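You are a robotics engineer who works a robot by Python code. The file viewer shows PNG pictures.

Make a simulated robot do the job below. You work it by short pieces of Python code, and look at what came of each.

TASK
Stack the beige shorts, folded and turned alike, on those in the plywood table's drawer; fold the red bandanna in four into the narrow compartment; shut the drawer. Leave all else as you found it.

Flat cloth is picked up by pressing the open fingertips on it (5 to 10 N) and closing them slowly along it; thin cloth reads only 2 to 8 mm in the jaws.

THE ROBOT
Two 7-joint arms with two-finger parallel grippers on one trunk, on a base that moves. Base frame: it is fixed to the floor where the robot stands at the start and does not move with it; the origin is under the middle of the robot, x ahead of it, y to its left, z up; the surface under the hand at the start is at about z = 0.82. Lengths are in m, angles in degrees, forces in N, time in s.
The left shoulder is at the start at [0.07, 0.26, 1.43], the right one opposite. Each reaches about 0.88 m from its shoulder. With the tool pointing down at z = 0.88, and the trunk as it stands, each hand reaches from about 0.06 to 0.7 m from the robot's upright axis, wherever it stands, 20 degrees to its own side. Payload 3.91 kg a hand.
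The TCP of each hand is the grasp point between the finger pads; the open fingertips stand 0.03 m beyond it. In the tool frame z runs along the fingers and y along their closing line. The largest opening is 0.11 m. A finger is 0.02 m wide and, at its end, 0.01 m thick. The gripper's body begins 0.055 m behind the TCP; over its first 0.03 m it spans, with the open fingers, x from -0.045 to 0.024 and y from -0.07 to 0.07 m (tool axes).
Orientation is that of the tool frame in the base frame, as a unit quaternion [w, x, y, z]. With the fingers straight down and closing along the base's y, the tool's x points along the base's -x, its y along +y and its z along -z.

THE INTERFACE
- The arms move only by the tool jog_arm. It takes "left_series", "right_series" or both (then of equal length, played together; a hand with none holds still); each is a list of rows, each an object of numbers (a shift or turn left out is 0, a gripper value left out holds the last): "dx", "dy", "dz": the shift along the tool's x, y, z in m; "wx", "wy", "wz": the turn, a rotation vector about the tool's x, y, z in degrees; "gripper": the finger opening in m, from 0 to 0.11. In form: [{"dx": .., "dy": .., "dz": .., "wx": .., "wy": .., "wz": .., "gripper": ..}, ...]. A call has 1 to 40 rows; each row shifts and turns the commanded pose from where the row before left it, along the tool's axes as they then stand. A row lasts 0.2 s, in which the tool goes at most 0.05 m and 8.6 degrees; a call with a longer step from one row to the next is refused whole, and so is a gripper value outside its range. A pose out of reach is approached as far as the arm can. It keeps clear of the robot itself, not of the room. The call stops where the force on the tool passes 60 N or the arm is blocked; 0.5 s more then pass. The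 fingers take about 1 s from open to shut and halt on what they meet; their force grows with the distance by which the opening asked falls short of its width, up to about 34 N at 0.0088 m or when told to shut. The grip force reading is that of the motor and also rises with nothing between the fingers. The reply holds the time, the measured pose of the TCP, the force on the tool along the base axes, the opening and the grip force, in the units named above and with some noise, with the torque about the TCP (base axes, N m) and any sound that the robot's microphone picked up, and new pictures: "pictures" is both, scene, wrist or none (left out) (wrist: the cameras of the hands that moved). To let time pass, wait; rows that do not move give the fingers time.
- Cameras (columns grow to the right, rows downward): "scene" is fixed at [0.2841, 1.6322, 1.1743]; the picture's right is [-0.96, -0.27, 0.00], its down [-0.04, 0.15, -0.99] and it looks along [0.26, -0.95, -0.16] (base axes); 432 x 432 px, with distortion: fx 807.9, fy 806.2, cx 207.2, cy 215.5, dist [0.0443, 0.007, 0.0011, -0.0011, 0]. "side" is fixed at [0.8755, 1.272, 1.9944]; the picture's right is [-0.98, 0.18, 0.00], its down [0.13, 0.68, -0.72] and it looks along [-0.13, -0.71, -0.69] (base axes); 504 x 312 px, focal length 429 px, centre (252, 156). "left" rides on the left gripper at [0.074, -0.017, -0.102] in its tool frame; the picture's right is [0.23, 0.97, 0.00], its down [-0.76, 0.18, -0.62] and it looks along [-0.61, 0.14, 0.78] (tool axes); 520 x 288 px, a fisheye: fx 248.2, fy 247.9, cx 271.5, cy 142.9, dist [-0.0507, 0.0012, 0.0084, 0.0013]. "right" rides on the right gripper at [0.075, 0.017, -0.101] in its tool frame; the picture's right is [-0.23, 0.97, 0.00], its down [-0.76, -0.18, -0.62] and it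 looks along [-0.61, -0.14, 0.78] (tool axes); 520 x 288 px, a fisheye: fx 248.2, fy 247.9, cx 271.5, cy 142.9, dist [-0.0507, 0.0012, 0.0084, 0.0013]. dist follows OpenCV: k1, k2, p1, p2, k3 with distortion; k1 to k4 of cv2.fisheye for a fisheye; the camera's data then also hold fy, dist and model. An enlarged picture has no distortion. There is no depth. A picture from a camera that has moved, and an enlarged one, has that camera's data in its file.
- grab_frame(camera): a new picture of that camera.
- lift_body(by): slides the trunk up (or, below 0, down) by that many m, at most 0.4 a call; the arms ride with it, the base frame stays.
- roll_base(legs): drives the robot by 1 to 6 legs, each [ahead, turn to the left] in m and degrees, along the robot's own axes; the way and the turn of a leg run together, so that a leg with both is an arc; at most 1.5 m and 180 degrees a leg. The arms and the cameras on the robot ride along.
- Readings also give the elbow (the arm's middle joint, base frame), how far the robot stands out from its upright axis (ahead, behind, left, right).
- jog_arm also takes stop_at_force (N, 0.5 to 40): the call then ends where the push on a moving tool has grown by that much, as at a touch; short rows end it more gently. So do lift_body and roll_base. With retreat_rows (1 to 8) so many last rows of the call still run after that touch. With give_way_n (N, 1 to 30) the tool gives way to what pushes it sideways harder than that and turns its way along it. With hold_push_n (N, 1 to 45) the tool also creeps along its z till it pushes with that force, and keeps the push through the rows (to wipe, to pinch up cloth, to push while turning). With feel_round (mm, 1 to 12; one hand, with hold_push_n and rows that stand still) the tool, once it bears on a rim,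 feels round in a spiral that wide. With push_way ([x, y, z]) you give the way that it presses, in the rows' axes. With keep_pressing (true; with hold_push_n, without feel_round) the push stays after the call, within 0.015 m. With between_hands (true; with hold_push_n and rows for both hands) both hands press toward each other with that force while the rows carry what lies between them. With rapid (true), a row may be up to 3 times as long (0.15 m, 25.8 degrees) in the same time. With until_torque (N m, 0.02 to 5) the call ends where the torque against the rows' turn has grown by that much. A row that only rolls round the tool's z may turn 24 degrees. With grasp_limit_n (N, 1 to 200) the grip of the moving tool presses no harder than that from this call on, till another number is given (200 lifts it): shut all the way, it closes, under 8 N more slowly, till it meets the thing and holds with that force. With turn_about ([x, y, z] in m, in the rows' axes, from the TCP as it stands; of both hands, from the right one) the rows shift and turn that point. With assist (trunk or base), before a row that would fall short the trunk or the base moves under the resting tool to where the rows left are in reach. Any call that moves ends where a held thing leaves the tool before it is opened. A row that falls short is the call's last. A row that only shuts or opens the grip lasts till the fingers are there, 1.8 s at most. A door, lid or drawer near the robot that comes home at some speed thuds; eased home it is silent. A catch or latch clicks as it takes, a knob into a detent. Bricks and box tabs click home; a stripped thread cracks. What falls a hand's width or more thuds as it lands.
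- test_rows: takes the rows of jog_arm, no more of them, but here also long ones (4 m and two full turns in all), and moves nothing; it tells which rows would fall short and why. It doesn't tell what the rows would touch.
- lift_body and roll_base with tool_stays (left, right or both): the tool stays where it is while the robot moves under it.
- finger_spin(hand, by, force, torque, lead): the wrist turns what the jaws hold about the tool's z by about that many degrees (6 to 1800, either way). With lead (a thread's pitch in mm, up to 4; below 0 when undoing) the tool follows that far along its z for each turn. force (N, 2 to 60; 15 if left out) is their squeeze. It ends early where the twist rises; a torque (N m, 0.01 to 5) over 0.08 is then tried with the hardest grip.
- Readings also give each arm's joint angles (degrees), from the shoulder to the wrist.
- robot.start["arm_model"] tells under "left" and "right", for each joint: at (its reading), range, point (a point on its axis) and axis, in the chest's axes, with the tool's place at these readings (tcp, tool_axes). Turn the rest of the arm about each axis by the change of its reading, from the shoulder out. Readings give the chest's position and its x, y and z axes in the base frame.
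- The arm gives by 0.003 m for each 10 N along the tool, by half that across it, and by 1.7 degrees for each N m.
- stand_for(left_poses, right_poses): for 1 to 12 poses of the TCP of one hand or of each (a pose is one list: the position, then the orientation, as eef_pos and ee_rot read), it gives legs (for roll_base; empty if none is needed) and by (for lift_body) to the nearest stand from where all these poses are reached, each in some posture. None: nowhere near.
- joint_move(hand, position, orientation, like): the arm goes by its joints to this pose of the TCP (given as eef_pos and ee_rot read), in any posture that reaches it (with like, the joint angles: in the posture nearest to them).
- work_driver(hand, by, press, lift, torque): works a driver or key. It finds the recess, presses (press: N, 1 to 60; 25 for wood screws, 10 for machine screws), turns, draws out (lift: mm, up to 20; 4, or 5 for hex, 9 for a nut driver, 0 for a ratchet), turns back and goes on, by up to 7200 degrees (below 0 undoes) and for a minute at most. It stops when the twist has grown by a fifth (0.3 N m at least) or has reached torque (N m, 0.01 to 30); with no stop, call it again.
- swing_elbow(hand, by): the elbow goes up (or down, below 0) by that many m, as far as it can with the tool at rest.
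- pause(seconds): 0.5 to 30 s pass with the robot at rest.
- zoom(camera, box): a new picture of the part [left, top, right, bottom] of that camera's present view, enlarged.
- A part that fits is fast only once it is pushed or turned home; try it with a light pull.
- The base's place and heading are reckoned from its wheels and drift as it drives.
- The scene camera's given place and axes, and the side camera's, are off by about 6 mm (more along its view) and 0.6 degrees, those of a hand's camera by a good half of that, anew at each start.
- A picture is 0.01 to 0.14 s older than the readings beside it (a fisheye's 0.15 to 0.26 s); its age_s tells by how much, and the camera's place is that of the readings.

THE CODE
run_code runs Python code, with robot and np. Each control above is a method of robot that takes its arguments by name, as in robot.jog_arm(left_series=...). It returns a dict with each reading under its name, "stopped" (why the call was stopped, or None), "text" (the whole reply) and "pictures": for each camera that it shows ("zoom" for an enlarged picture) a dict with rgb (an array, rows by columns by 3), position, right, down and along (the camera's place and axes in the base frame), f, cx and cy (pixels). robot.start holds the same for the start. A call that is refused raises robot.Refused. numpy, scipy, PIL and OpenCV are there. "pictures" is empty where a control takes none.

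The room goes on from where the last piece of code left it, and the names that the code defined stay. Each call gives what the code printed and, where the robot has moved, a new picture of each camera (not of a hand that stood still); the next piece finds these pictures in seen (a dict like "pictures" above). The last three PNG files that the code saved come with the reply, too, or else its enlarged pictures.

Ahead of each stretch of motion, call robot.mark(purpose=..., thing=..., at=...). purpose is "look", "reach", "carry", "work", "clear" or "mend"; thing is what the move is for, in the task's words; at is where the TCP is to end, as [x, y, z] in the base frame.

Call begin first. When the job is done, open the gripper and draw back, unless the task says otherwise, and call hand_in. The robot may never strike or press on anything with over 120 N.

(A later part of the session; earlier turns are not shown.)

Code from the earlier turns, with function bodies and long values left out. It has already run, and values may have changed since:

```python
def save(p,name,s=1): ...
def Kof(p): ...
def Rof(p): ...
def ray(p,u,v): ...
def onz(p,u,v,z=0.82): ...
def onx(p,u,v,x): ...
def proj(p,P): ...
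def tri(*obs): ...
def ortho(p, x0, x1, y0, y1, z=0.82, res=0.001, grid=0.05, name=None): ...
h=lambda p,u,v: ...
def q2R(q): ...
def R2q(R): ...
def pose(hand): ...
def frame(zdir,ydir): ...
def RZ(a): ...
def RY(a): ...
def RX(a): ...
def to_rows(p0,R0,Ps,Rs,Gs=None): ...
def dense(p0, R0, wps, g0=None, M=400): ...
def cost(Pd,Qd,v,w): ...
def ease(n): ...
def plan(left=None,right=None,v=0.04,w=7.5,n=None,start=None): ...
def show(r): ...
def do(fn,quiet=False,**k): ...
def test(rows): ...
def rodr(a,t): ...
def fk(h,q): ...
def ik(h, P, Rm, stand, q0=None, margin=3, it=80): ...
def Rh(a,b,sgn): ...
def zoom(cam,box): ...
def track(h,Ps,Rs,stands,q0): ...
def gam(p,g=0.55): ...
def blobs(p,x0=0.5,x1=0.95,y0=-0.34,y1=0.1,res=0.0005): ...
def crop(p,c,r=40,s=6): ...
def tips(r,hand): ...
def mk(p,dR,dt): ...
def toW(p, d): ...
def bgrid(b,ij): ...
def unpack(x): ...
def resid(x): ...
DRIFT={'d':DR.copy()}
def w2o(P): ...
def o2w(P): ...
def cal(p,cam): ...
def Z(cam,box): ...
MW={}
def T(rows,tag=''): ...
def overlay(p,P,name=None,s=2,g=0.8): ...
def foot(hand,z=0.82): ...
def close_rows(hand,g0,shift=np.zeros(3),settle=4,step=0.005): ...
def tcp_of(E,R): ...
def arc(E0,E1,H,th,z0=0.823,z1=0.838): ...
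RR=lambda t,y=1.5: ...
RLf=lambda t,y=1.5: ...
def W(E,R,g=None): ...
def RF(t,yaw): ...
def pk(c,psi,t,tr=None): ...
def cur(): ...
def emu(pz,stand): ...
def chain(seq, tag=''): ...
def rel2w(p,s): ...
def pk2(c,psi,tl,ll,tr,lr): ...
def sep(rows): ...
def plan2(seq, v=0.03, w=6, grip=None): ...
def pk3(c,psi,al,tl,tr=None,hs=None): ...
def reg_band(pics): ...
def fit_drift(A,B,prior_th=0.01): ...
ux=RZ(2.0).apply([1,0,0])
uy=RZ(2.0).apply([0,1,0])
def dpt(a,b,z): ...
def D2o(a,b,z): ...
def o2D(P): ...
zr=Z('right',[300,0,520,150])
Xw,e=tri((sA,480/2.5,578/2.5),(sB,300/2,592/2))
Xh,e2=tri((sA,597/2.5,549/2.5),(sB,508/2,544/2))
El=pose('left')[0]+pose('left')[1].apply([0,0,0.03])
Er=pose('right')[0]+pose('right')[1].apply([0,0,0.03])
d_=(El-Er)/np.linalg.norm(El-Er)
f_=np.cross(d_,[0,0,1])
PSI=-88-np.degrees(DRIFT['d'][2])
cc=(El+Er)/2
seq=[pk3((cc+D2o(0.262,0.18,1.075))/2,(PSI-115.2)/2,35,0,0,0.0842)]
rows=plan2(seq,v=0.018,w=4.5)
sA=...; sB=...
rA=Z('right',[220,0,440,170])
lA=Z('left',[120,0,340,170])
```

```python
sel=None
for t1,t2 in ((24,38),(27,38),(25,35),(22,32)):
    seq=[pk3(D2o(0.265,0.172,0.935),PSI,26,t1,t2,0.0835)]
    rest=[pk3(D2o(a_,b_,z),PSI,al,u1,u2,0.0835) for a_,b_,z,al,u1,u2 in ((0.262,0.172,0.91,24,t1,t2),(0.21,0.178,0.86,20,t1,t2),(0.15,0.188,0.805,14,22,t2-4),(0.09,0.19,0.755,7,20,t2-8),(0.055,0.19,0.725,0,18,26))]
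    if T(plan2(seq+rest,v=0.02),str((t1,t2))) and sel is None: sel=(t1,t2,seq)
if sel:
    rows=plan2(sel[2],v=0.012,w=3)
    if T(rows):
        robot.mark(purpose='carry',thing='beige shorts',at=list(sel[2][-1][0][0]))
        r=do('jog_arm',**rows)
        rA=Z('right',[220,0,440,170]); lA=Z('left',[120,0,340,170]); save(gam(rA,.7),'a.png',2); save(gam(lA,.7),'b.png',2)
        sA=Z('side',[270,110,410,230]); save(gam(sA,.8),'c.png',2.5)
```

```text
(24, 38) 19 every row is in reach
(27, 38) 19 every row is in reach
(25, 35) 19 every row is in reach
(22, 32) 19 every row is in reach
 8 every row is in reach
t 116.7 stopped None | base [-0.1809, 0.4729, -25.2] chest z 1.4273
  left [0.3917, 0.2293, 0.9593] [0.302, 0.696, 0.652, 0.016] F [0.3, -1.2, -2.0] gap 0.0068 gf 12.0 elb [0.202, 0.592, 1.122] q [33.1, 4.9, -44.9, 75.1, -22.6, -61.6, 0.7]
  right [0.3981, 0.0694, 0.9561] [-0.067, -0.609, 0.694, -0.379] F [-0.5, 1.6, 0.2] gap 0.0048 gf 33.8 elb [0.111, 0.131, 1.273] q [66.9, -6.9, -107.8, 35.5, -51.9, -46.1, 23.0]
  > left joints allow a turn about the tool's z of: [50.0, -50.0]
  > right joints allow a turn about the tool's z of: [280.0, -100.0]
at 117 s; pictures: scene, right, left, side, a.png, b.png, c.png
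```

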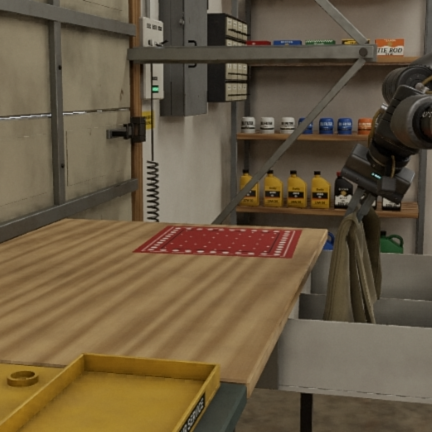

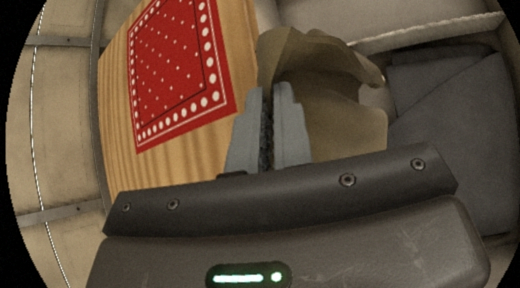

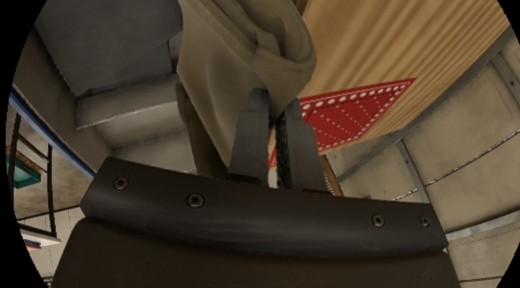

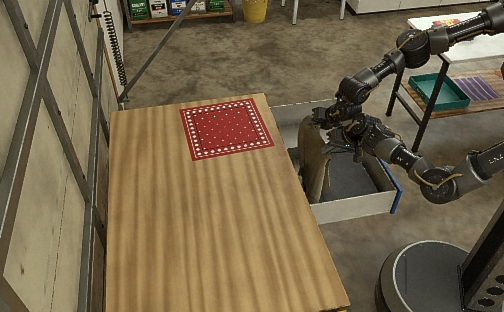

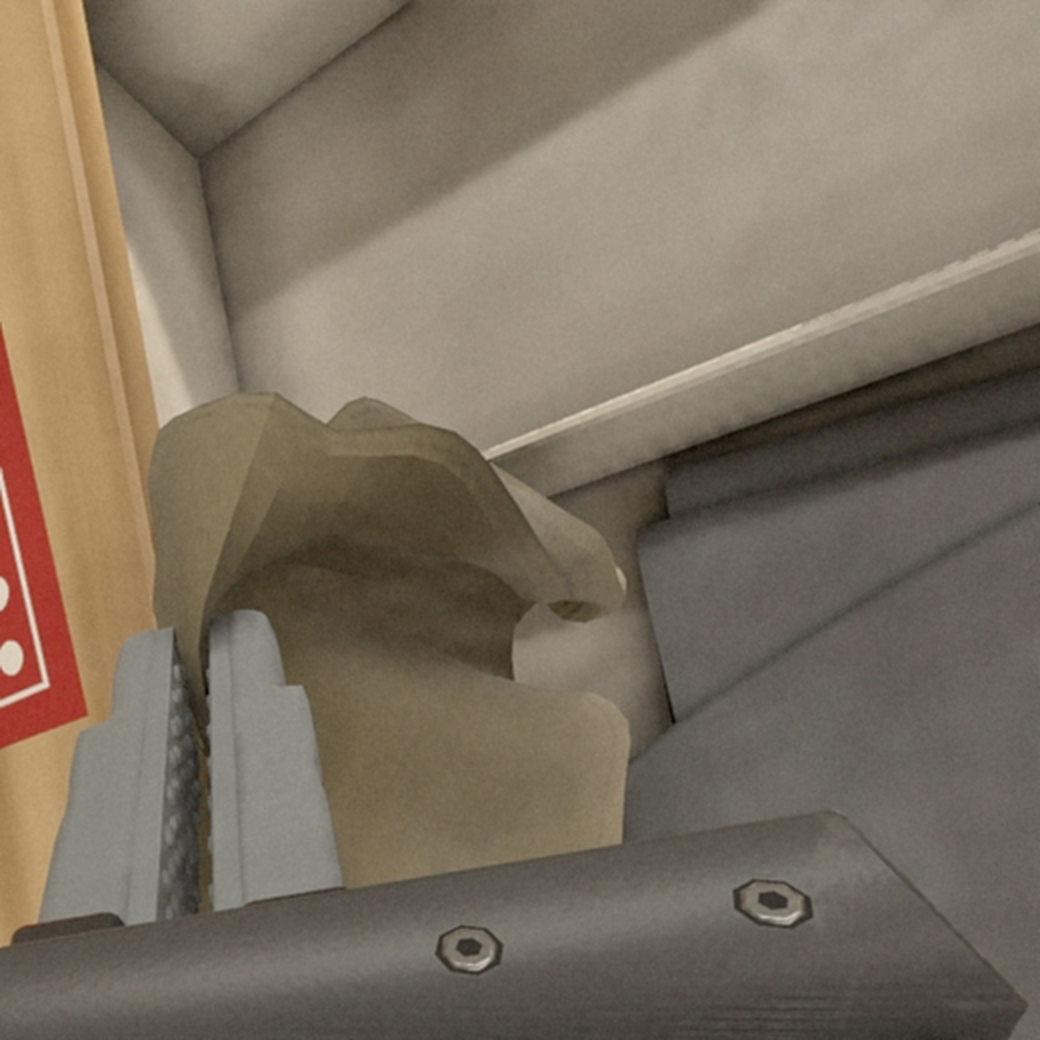

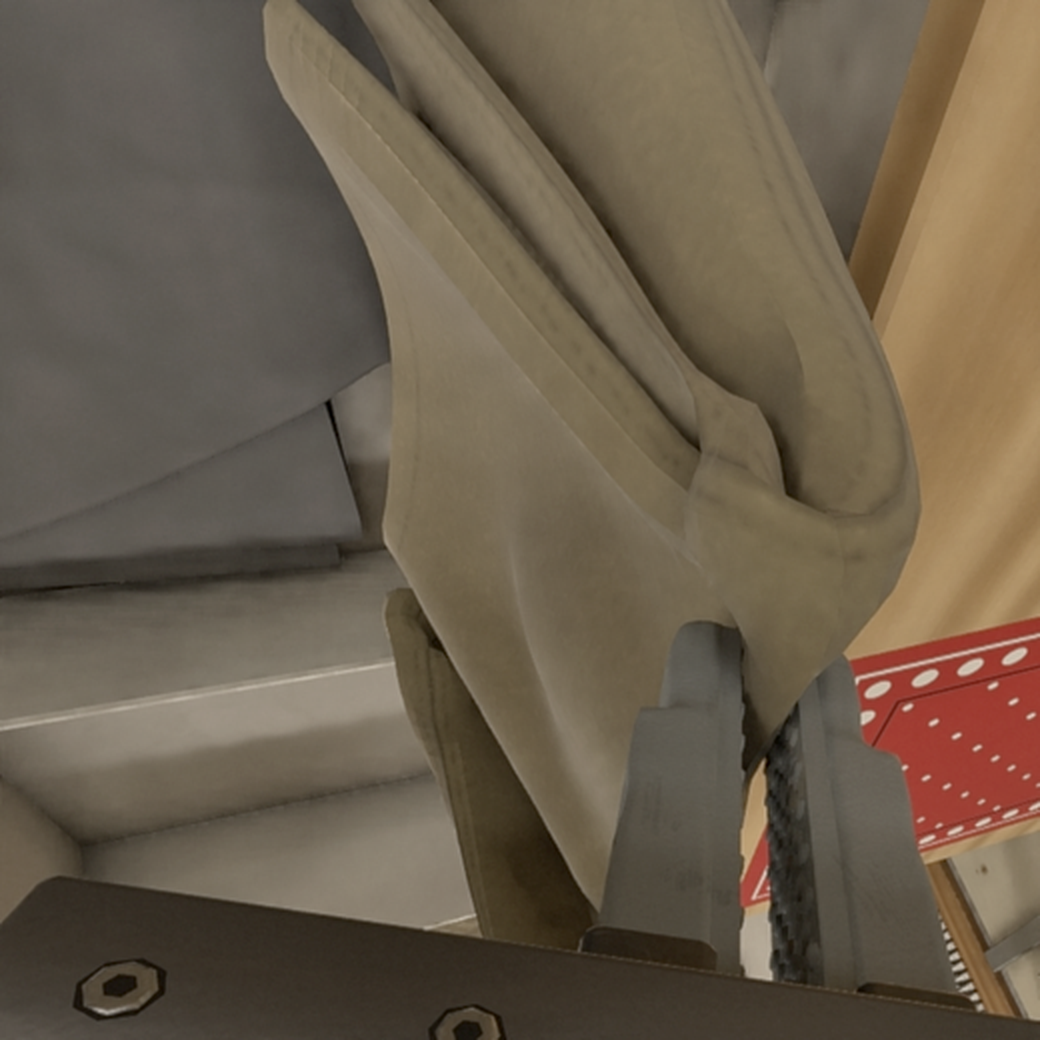

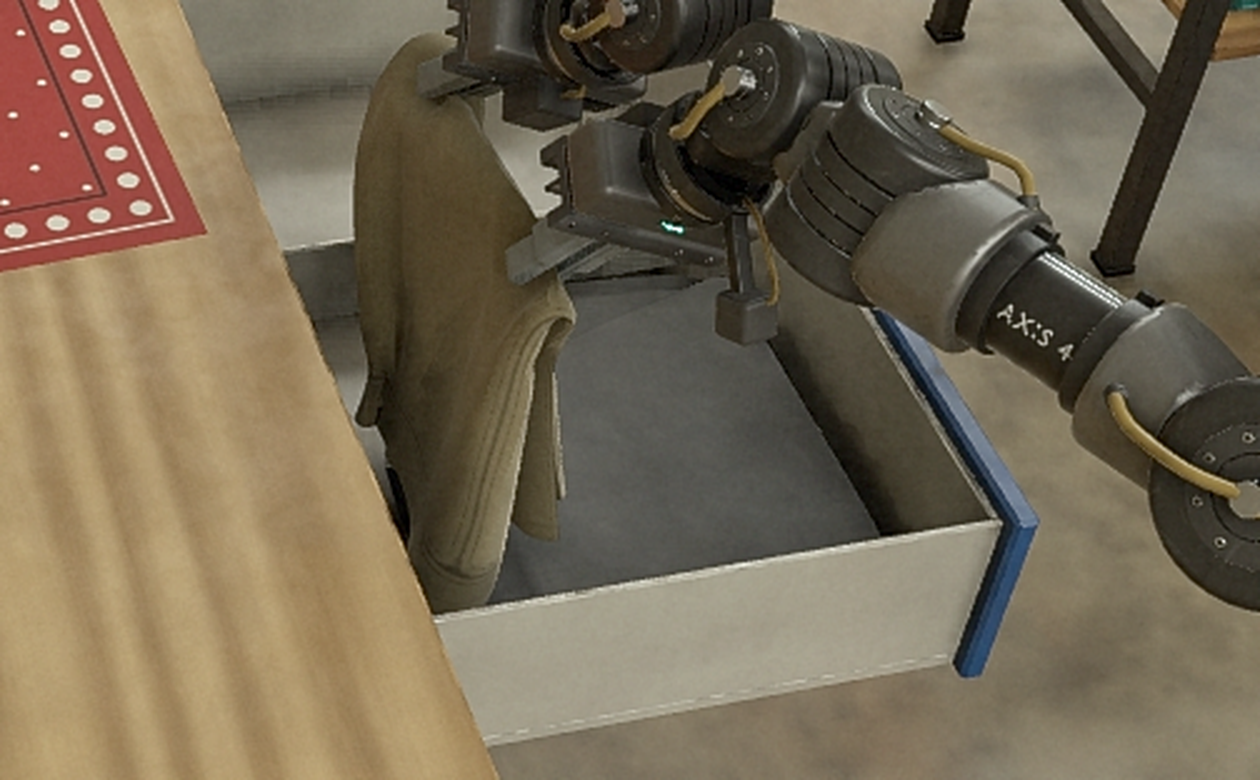

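```python
def boxpts(x0,x1,y0,y1,z0,z1,n=5):
    g=np.array(np.meshgrid(np.linspace(x0,x1,n),np.linspace(y0,y1,n),np.linspace(z0,z1,3))).reshape(3,-1).T; return g
def grip_pts(hand,g):
    s=-0.017 if hand=='left' else 0.017
    return np.vstack([boxpts(-0.045,0.024,-0.07,0.07,-0.085,-0.055,8),boxpts(-0.045,0.032,-0.074,0.074,-0.125,-0.085),boxpts(0.06,0.102,s-0.022,s+0.022,-0.135,-0.088),
        boxpts(-0.01,0.01,g/2,g/2+0.012,0.0,0.03,2),boxpts(-0.01,0.01,-g/2-0.012,-g/2,0.0,0.03,2),boxpts(-0.012,0.012,g/2,g/2+0.018,-0.055,0.005,2),boxpts(-0.012,0.012,-g/2-0.018,-g/2,-0.055,0.005,2)])
OB={'panel':(-0.03,-0.002,-0.235,0.378,0.65,0.80),'front':(-0.005,0.001,-0.225,0.365,0.65,0.785),'leftwall':(0,0.38,0.358,0.365,0.65,0.785),'rightwall':(0,0.38,-0.227,-0.22,0.65,0.785),'divider':(0,0.38,-0.003,0.003,0.65,0.73),'table':(0.352,1.05,-0.3,0.8,0.795,0.82)}
def clear(hand,P,R,g=0.008):
    Q=o2D(np.array(P)+R.apply(grip_pts(hand,g))); out=[]
    for n,(a0,a1,b0_,b1,z0,z1) in OB.items():
        lo=np.array([a0,b0_,z0]);hi=np.array([a1,b1,z1]); d=np.linalg.norm(np.maximum(0,np.maximum(lo-Q,Q-hi)),axis=1).min(); out.append((round(float(d),3),n))
    return min(out)
LP=((0.266,0.158,0.895,26,23,33),(0.25,0.158,0.868,26,22,30),(0.20,0.178,0.85,25,22,28),(0.16,0.192,0.822,21,21,26),(0.11,0.194,0.78,11,18,21),(0.075,0.192,0.748,2,15,16),(0.052,0.191,0.728,-6,12,12))
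seq=[pk3(D2o(a_,b_,z),PSI,al,u1,u2,0.0835) for a_,b_,z,al,u1,u2 in LP]
for s in seq: print(clear('left',*s[0]),clear('right',*s[1]))
T(plan2(seq,v=0.015,w=4))
rows=plan2(seq[:4],v=0.015,w=4)
if T(rows):
    robot.mark(purpose='carry',thing='beige shorts',at=list(seq[-1][0][0]))
    r=do('jog_arm',**rows)
    rA=Z('right',[150,0,420,170]); lA=Z('left',[120,0,380,170]); save(gam(rA,.7),'a.png',2); save(gam(lA,.7),'b.png',2)
    sA=Z('side',[270,110,410,230]); save(gam(sA,.8),'c.png',2.5)
```

```text
Traceback (most recent call last):
  File "code63", line 16, in <module>
    for s in seq: print(clear('left',*s[0]),clear('right',*s[1]))
                        ~~~~~^^^^^^^^^^^^^^
  File "code63", line 10, in clear
    Q=o2D(np.array(P)+R.apply(grip_pts(hand,g))); out=[]
  File "code59", line 3, in o2D
    def o2D(P): v=o2w(P)-[0.149,-0.051,0]; return np.array([v@ux,v@uy,v[2]]).T
                                                  ~~~~~~~~^^^^^^^^^^^^^^^^^^
ValueError: setting an array element with a sequence. The requested array has an inhomogeneous shape after 1 dimensions. The detected shape was (3,) + inhomogeneous part.
at 117 s; pictures: none, as the robot has not moved
```

```python
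def o2D(P): v=o2w(P)-[0.149,-0.051,0]; return np.stack([v@ux,v@uy,v[...,2]],-1)
for s in seq: print(clear('left',*s[0]),clear('right',*s[1]))
T(plan2(seq,v=0.015,w=4))
rows=plan2(seq[:4],v=0.015,w=4)
if T(rows) and min(min(clear('left',*s[0]),clear('right',*s[1]))[0] for s in seq[:4])>0.01:
    robot.mark(purpose='carry',thing='beige shorts',at=list(seq[-1][0][0]))
    r=do('jog_arm',**rows)
    rA=Z('right',[150,0,420,170]); lA=Z('left',[120,0,380,170]); save(gam(rA,.7),'a.png',2); save(gam(lA,.7),'b.png',2)
    sA=Z('side',[270,110,410,230]); save(gam(sA,.8),'c.png',2.5)
```

```text
(0.105, 'table') (0.104, 'table')
(0.1, 'table') (0.099, 'table')
(0.103, 'leftwall') (0.135, 'panel')
(0.078, 'leftwall') (0.091, 'panel')
(0.049, 'panel') (0.042, 'panel')
(0.022, 'panel') (0.016, 'panel')
(0.013, 'panel') (0.009, 'panel')
 23 every row is in reach
 14 every row is in reach
t 120.2 stopped None | base [-0.1809, 0.4729, -25.2] chest z 1.4276
  left [0.2866, 0.2448, 0.8481] [0.253, 0.697, 0.671, 0.003] F [0.4, -0.8, -1.3] gap 0.0068 gf 12.3 elb [0.151, 0.604, 1.09] q [24.7, 4.0, -58.2, 70.8, -8.3, -57.2, 0.9]
  right [0.2922, 0.0796, 0.8477] [-0.027, -0.661, 0.695, -0.282] F [-0.2, 0.7, 0.2] gap 0.0048 gf 34.0 elb [0.059, 0.059, 1.225] q [59.5, 6.2, -111.6, 55.9, -44.3, -44.2, 25.1]
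  > left joints allow a turn about the tool's z of: [170.0, -70.0]
  > right joints allow a turn about the tool's z of: [290.0, -220.0]
at 120 s; pictures: scene, right, left, side, a.png, b.png, c.png
```

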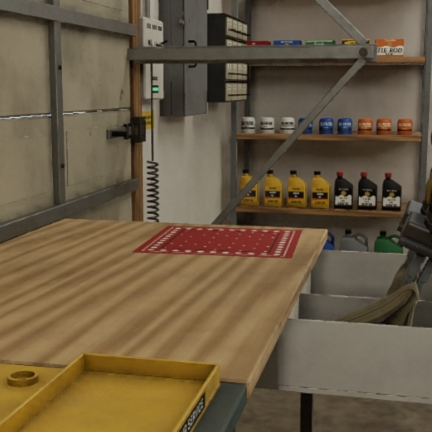

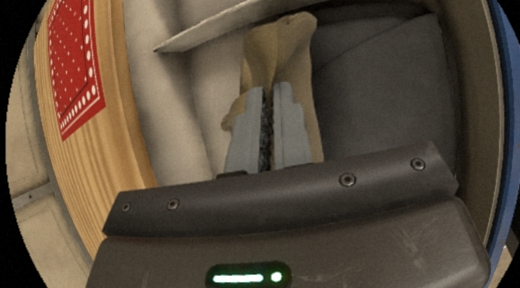

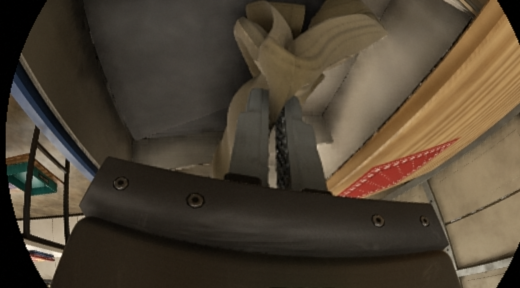

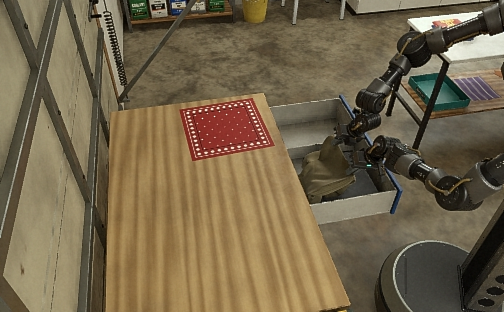

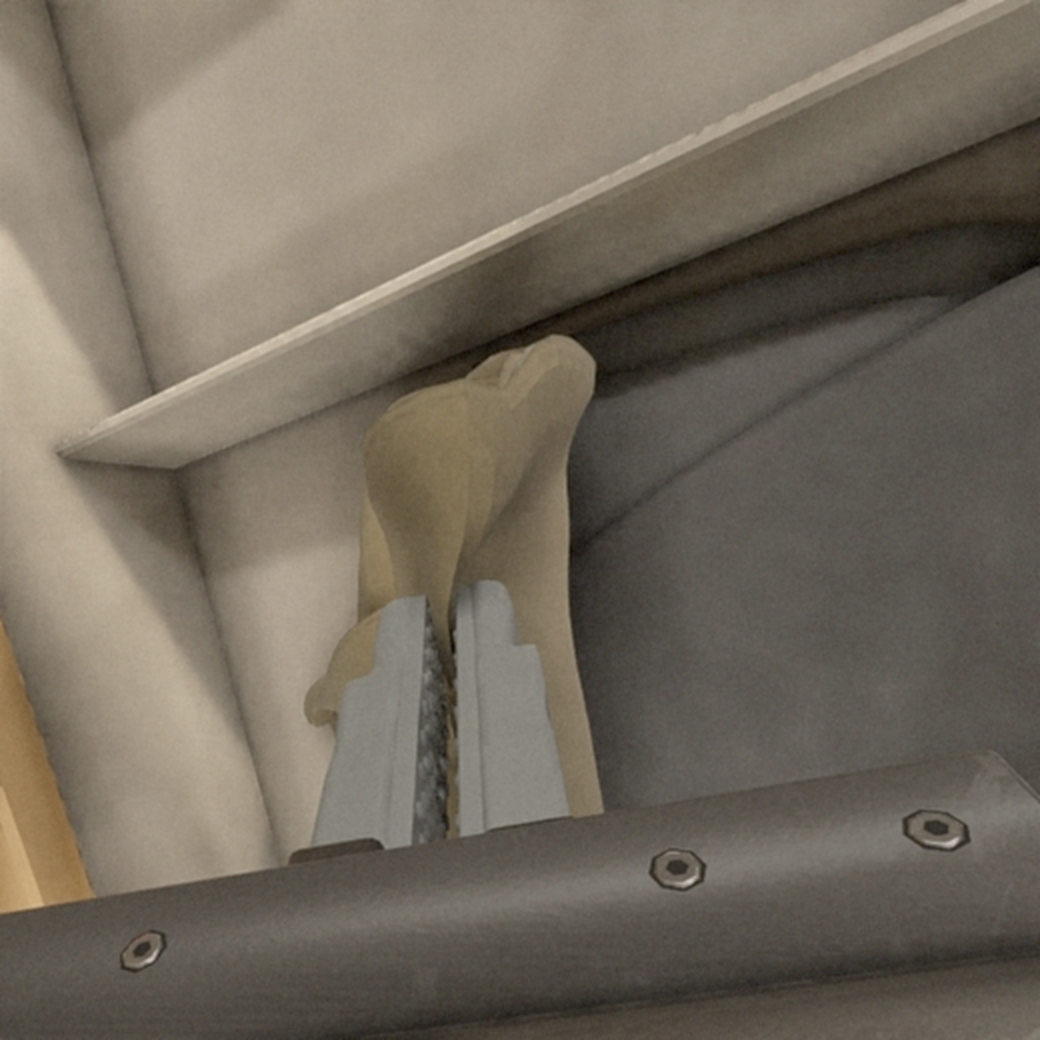

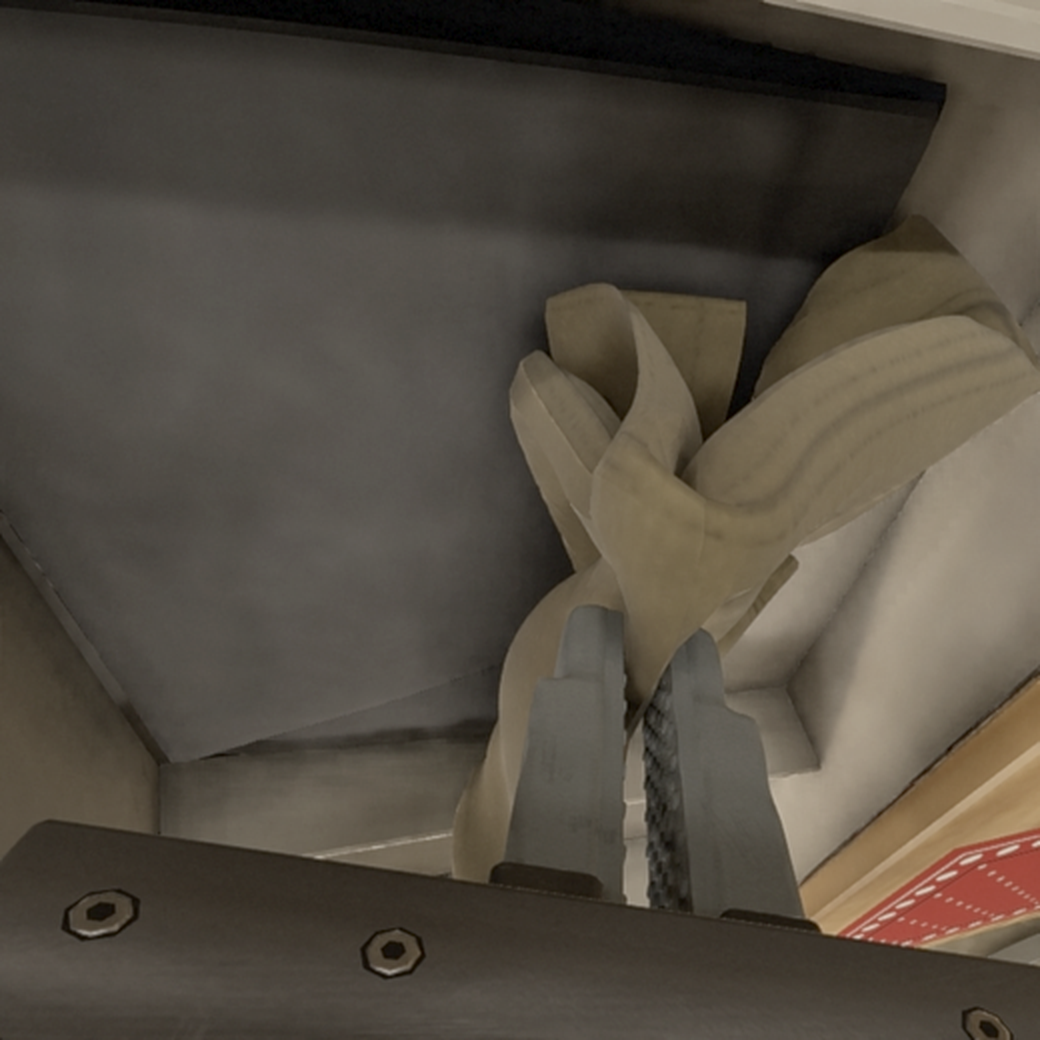

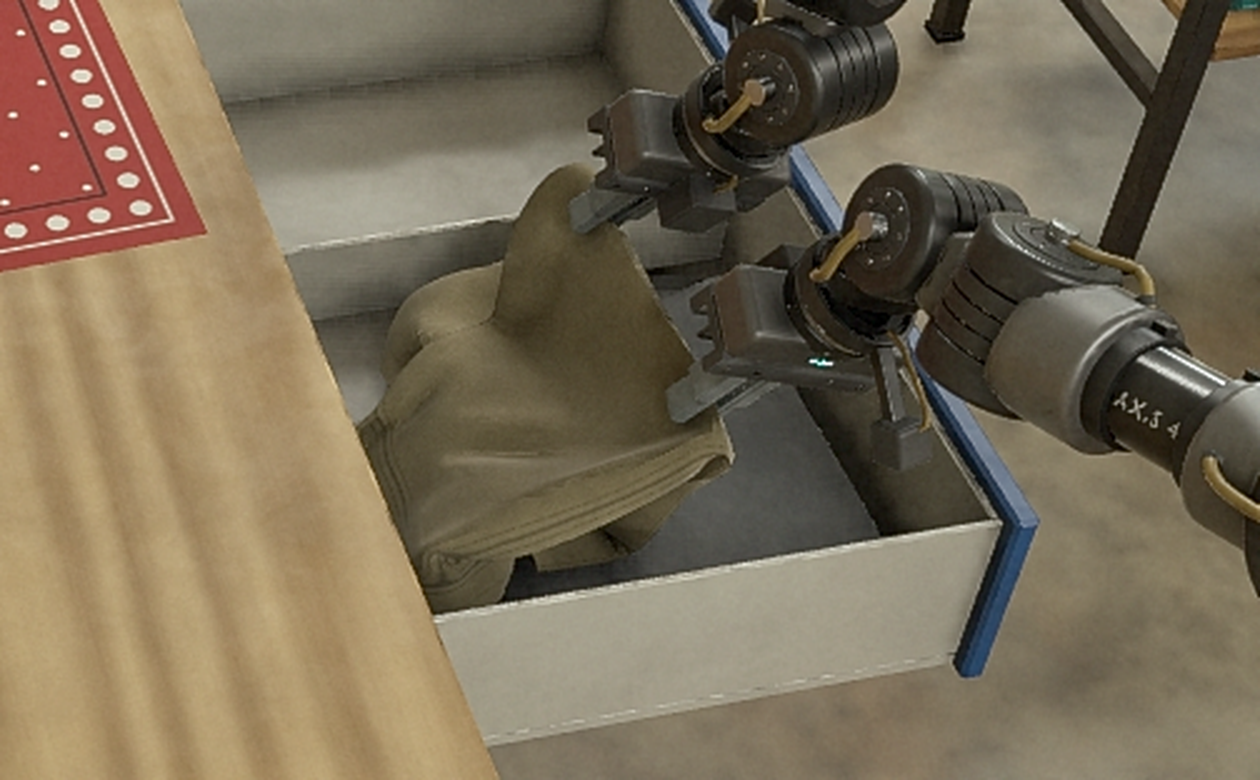

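```python
lB=Z('left',[270,0,420,110]); save(gam(lB,.6),'a.png',2)
sB=Z('side',[292,150,356,205]); save(gam(sB,.6),'b.png',2.5)
```

```text
at 120 s; pictures: a.png, b.png
```

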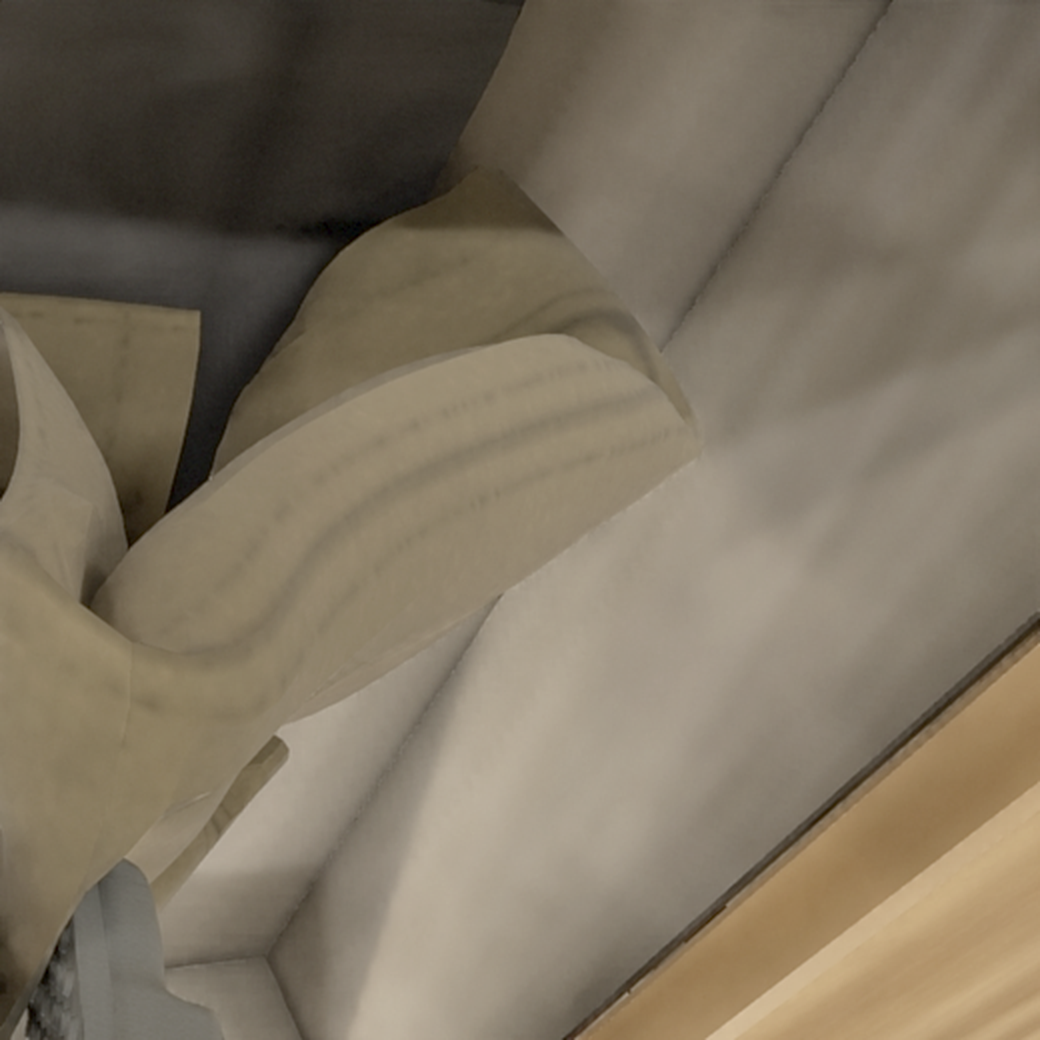

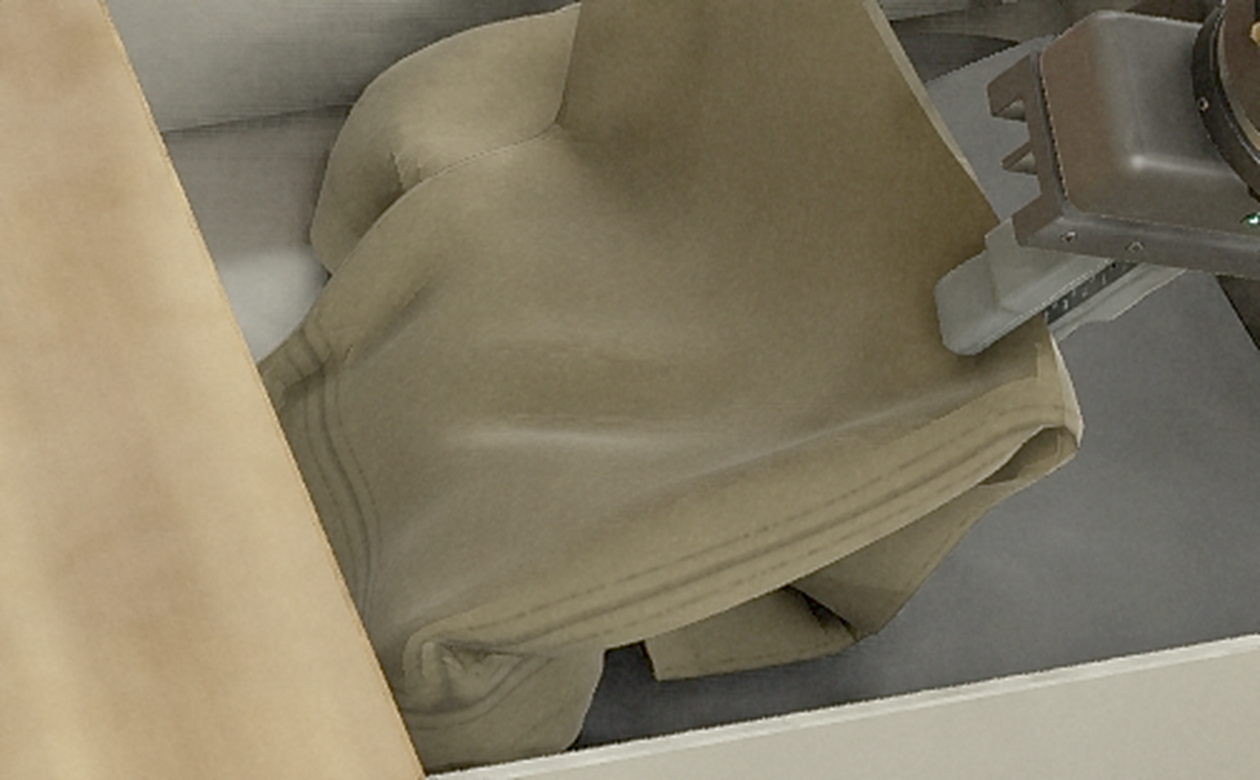

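```python
LP=((0.11,0.196,0.785,12,18,21),(0.075,0.196,0.755,2,14,15),(0.05,0.195,0.735,-6,11,11))
seq=[pk3(D2o(a_,b_,z),PSI,al,u1,u2,0.0835) for a_,b_,z,al,u1,u2 in LP]
for s in seq: print(clear('left',*s[0]),clear('right',*s[1]))
rows=plan2(seq,v=0.015,w=4)
if T(rows) and min(min(clear('left',*s[0]),clear('right',*s[1]))[0] for s in seq)>0.01:
    r=do('jog_arm',**rows)
    rA=Z('right',[80,0,400,170]); lA=Z('left',[170,0,480,170]); save(gam(rA,.6),'a.png',2); save(gam(lA,.6),'b.png',2)
    sA=Z('side',[285,130,395,215]); save(gam(sA,.7),'c.png',2.5)
```

```text
(0.051, 'panel') (0.044, 'panel')
(0.03, 'panel') (0.023, 'panel')
(0.021, 'panel') (0.017, 'panel')
 11 every row is in reach
t 123.3 stopped None | base [-0.1809, 0.4729, -25.2] chest z 1.428
  left [0.1906, 0.2395, 0.7646] [0.032, 0.686, 0.719, -0.103] F [0.6, -0.5, -0.6] gap 0.0068 gf 11.7 elb [0.123, 0.519, 1.109] q [26.5, -10.4, -42.5, 38.7, -32.8, -51.8, 9.5]
  right [0.195, 0.0732, 0.7647] [0.105, 0.718, -0.687, 0.032] F [0.6, 0.2, 0.0] gap 0.0044 gf 34.3 elb [0.05, 0.115, 1.185] q [51.7, -0.9, -111.4, 25.2, -54.5, -11.1, 6.5]
  > left joints allow a turn about the tool's z of: [280.0, 0.0]
  > right joints allow a turn about the tool's z of: [310.0, -200.0]
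at 123 s; pictures: scene, right, left, side, a.png, b.png, c.png
```

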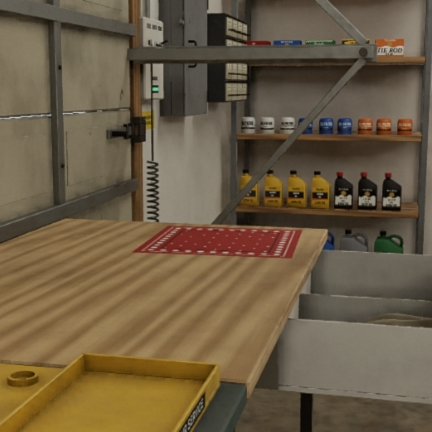

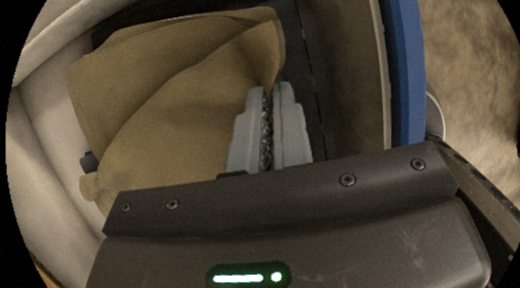

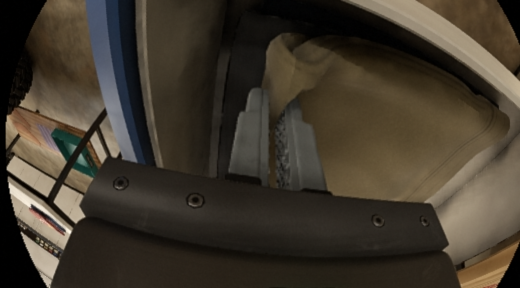

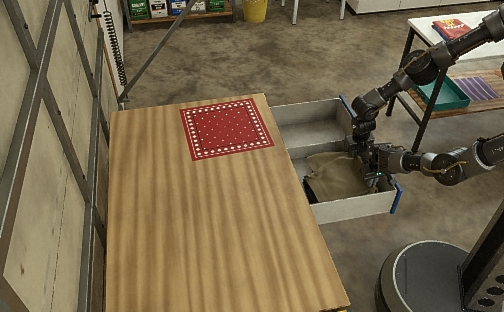

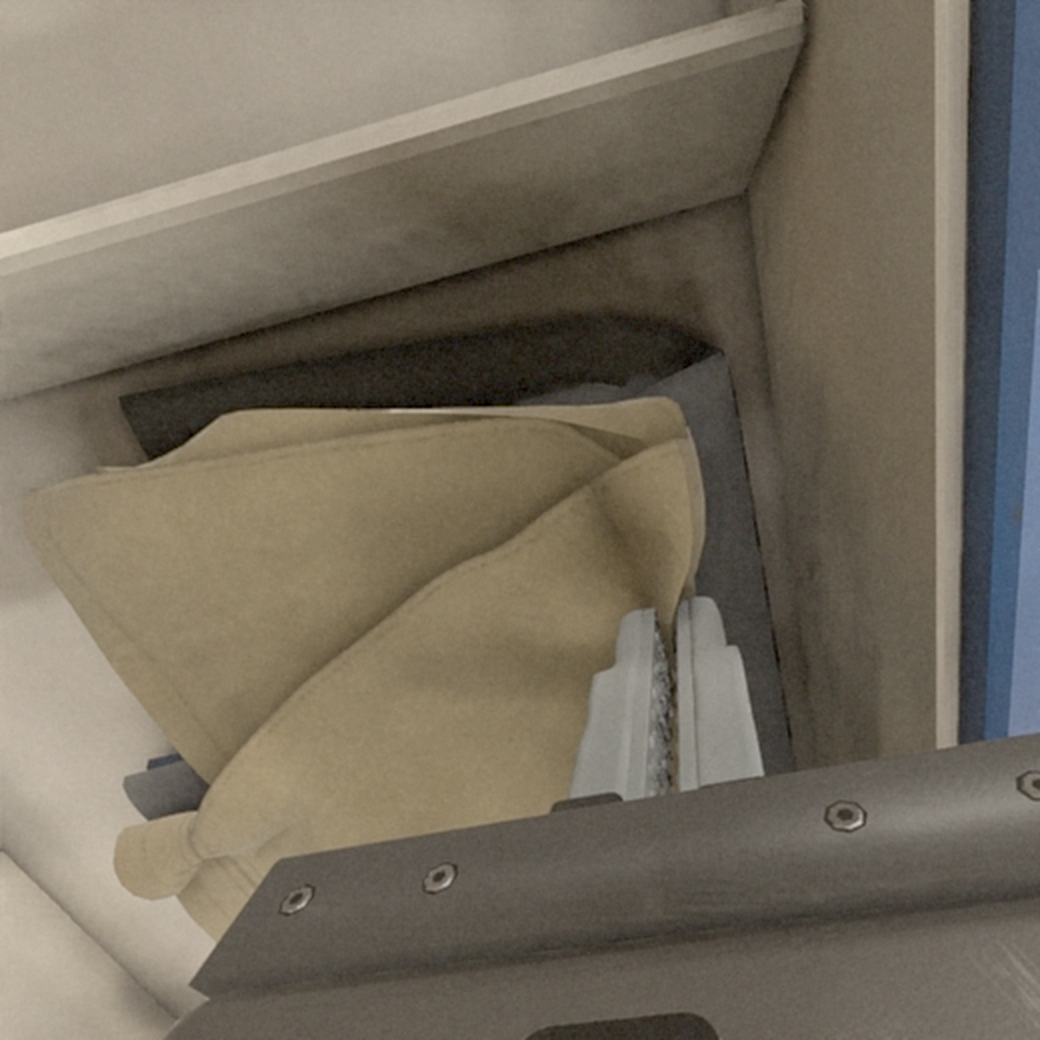

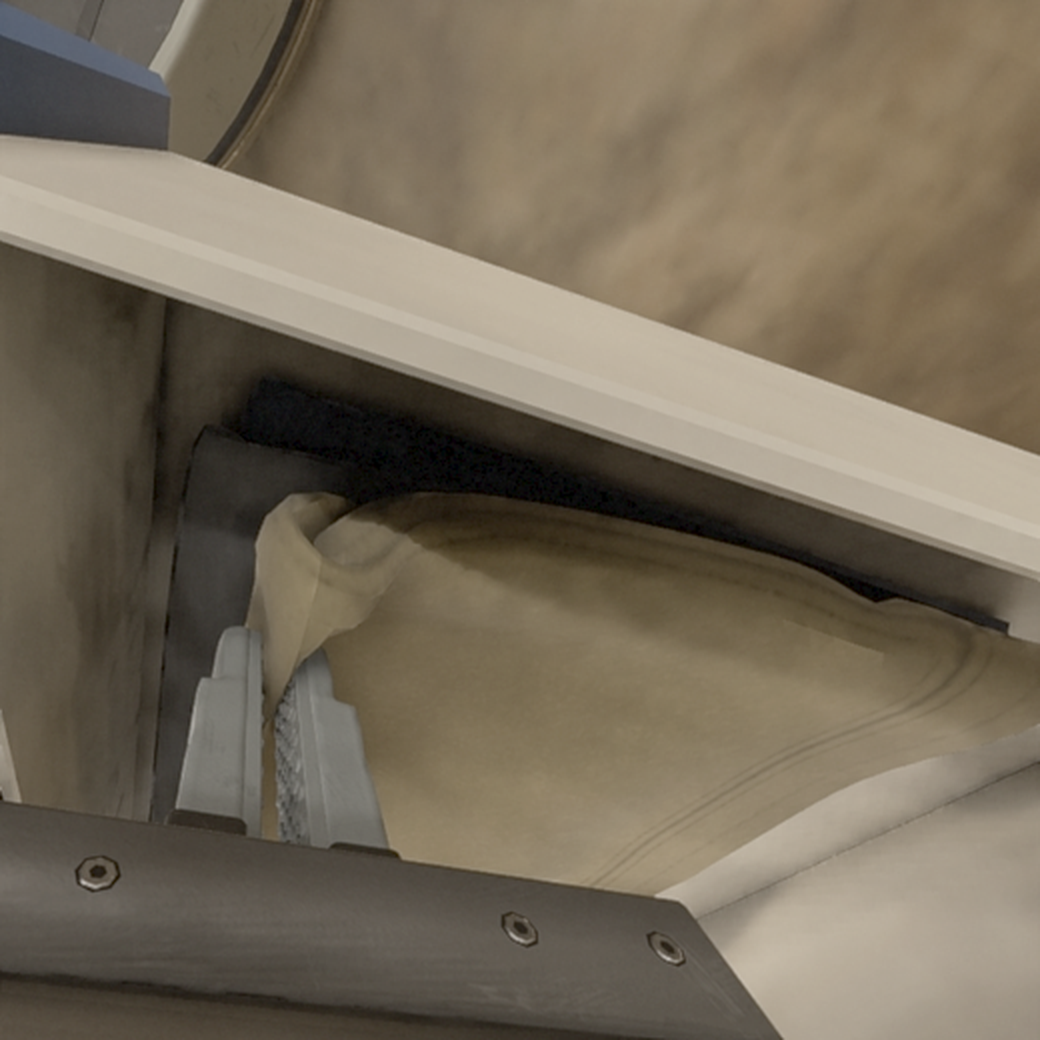

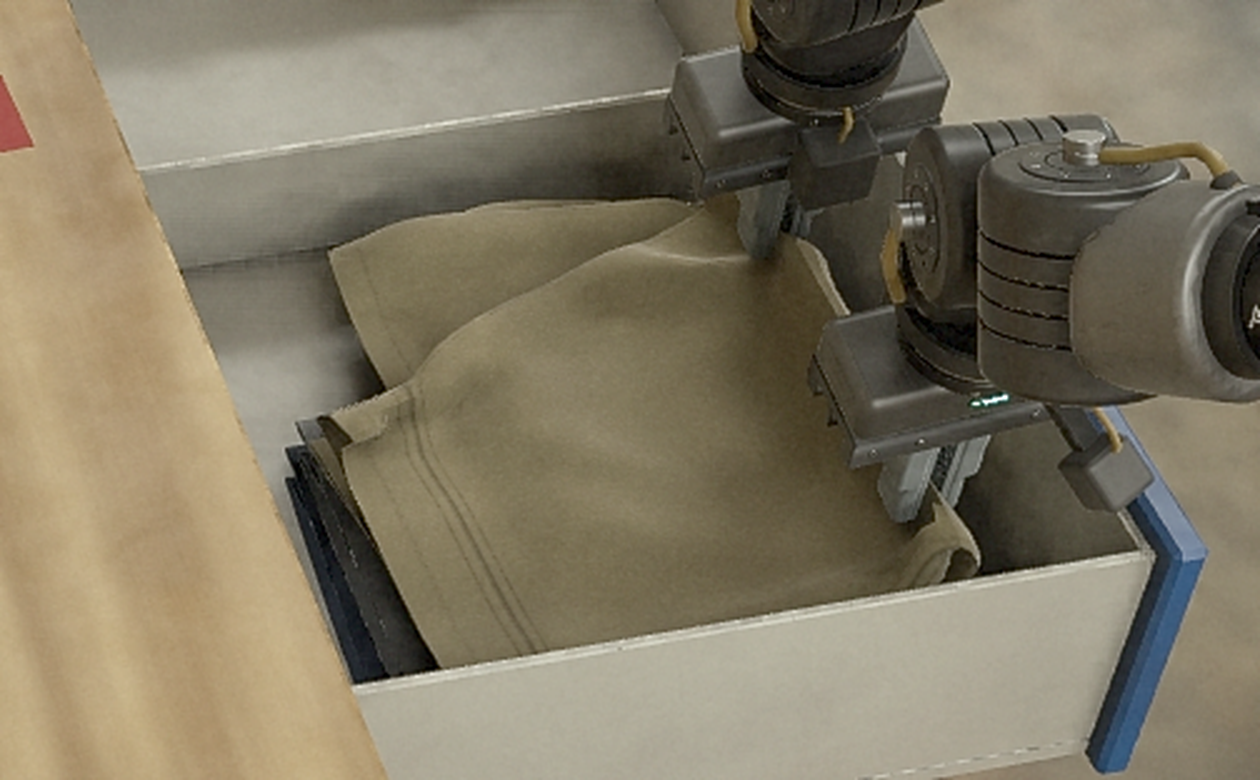

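```python
for n,a,b in (('hem upper corner',(24,505),(328,251)),('waist outer',(116,850),(320,418)),('waistband seam outer',(195,825),(412,385))):
    X,e=tri((rA,a[0]/2,a[1]/2),(sA,b[0]/2.5,b[1]/2.5)); print(n,o2D(X),e)
for n,a in (('lower leg edge',(230,412)),('lower leg corner',(100,467)),('lower edge mid',(450,408)),('fold outer',(680,400))): print(n,o2D(onz(rA,a[0]/2,a[1]/2,0.69)),o2D(onz(rA,a[0]/2,a[1]/2,0.705)))
lB=Z('left',[380,40,520,180]); save(gam(lB,.55),'a.png',2)
rB=Z('right',[50,10,170,110]); save(gam(rB,.55),'b.png',2)
sB=Z('scene',[350,295,432,340]); save(gam(sB,.7),'c.png',2)
```

```text
hem upper corner [0.236  0.0381 0.6933] [0.0006, 0.0006]
waist outer [0.2783 0.1536 0.7063] [0.0004, 0.0004]
waistband seam outer [0.2345 0.148  0.7137] [0.0008, 0.0008]
lower leg edge [0.1641 0.0288 0.69  ] [0.1552 0.0319 0.705 ]
lower leg corner [0.2097 0.0336 0.69  ] [0.1973 0.0364 0.705 ]
lower edge mid [0.1008 0.0417 0.69  ] [0.0968 0.0439 0.705 ]
fold outer [0.0319 0.0547 0.69  ] [0.0332 0.0559 0.705 ]
at 123 s; pictures: a.png, b.png, c.png
```

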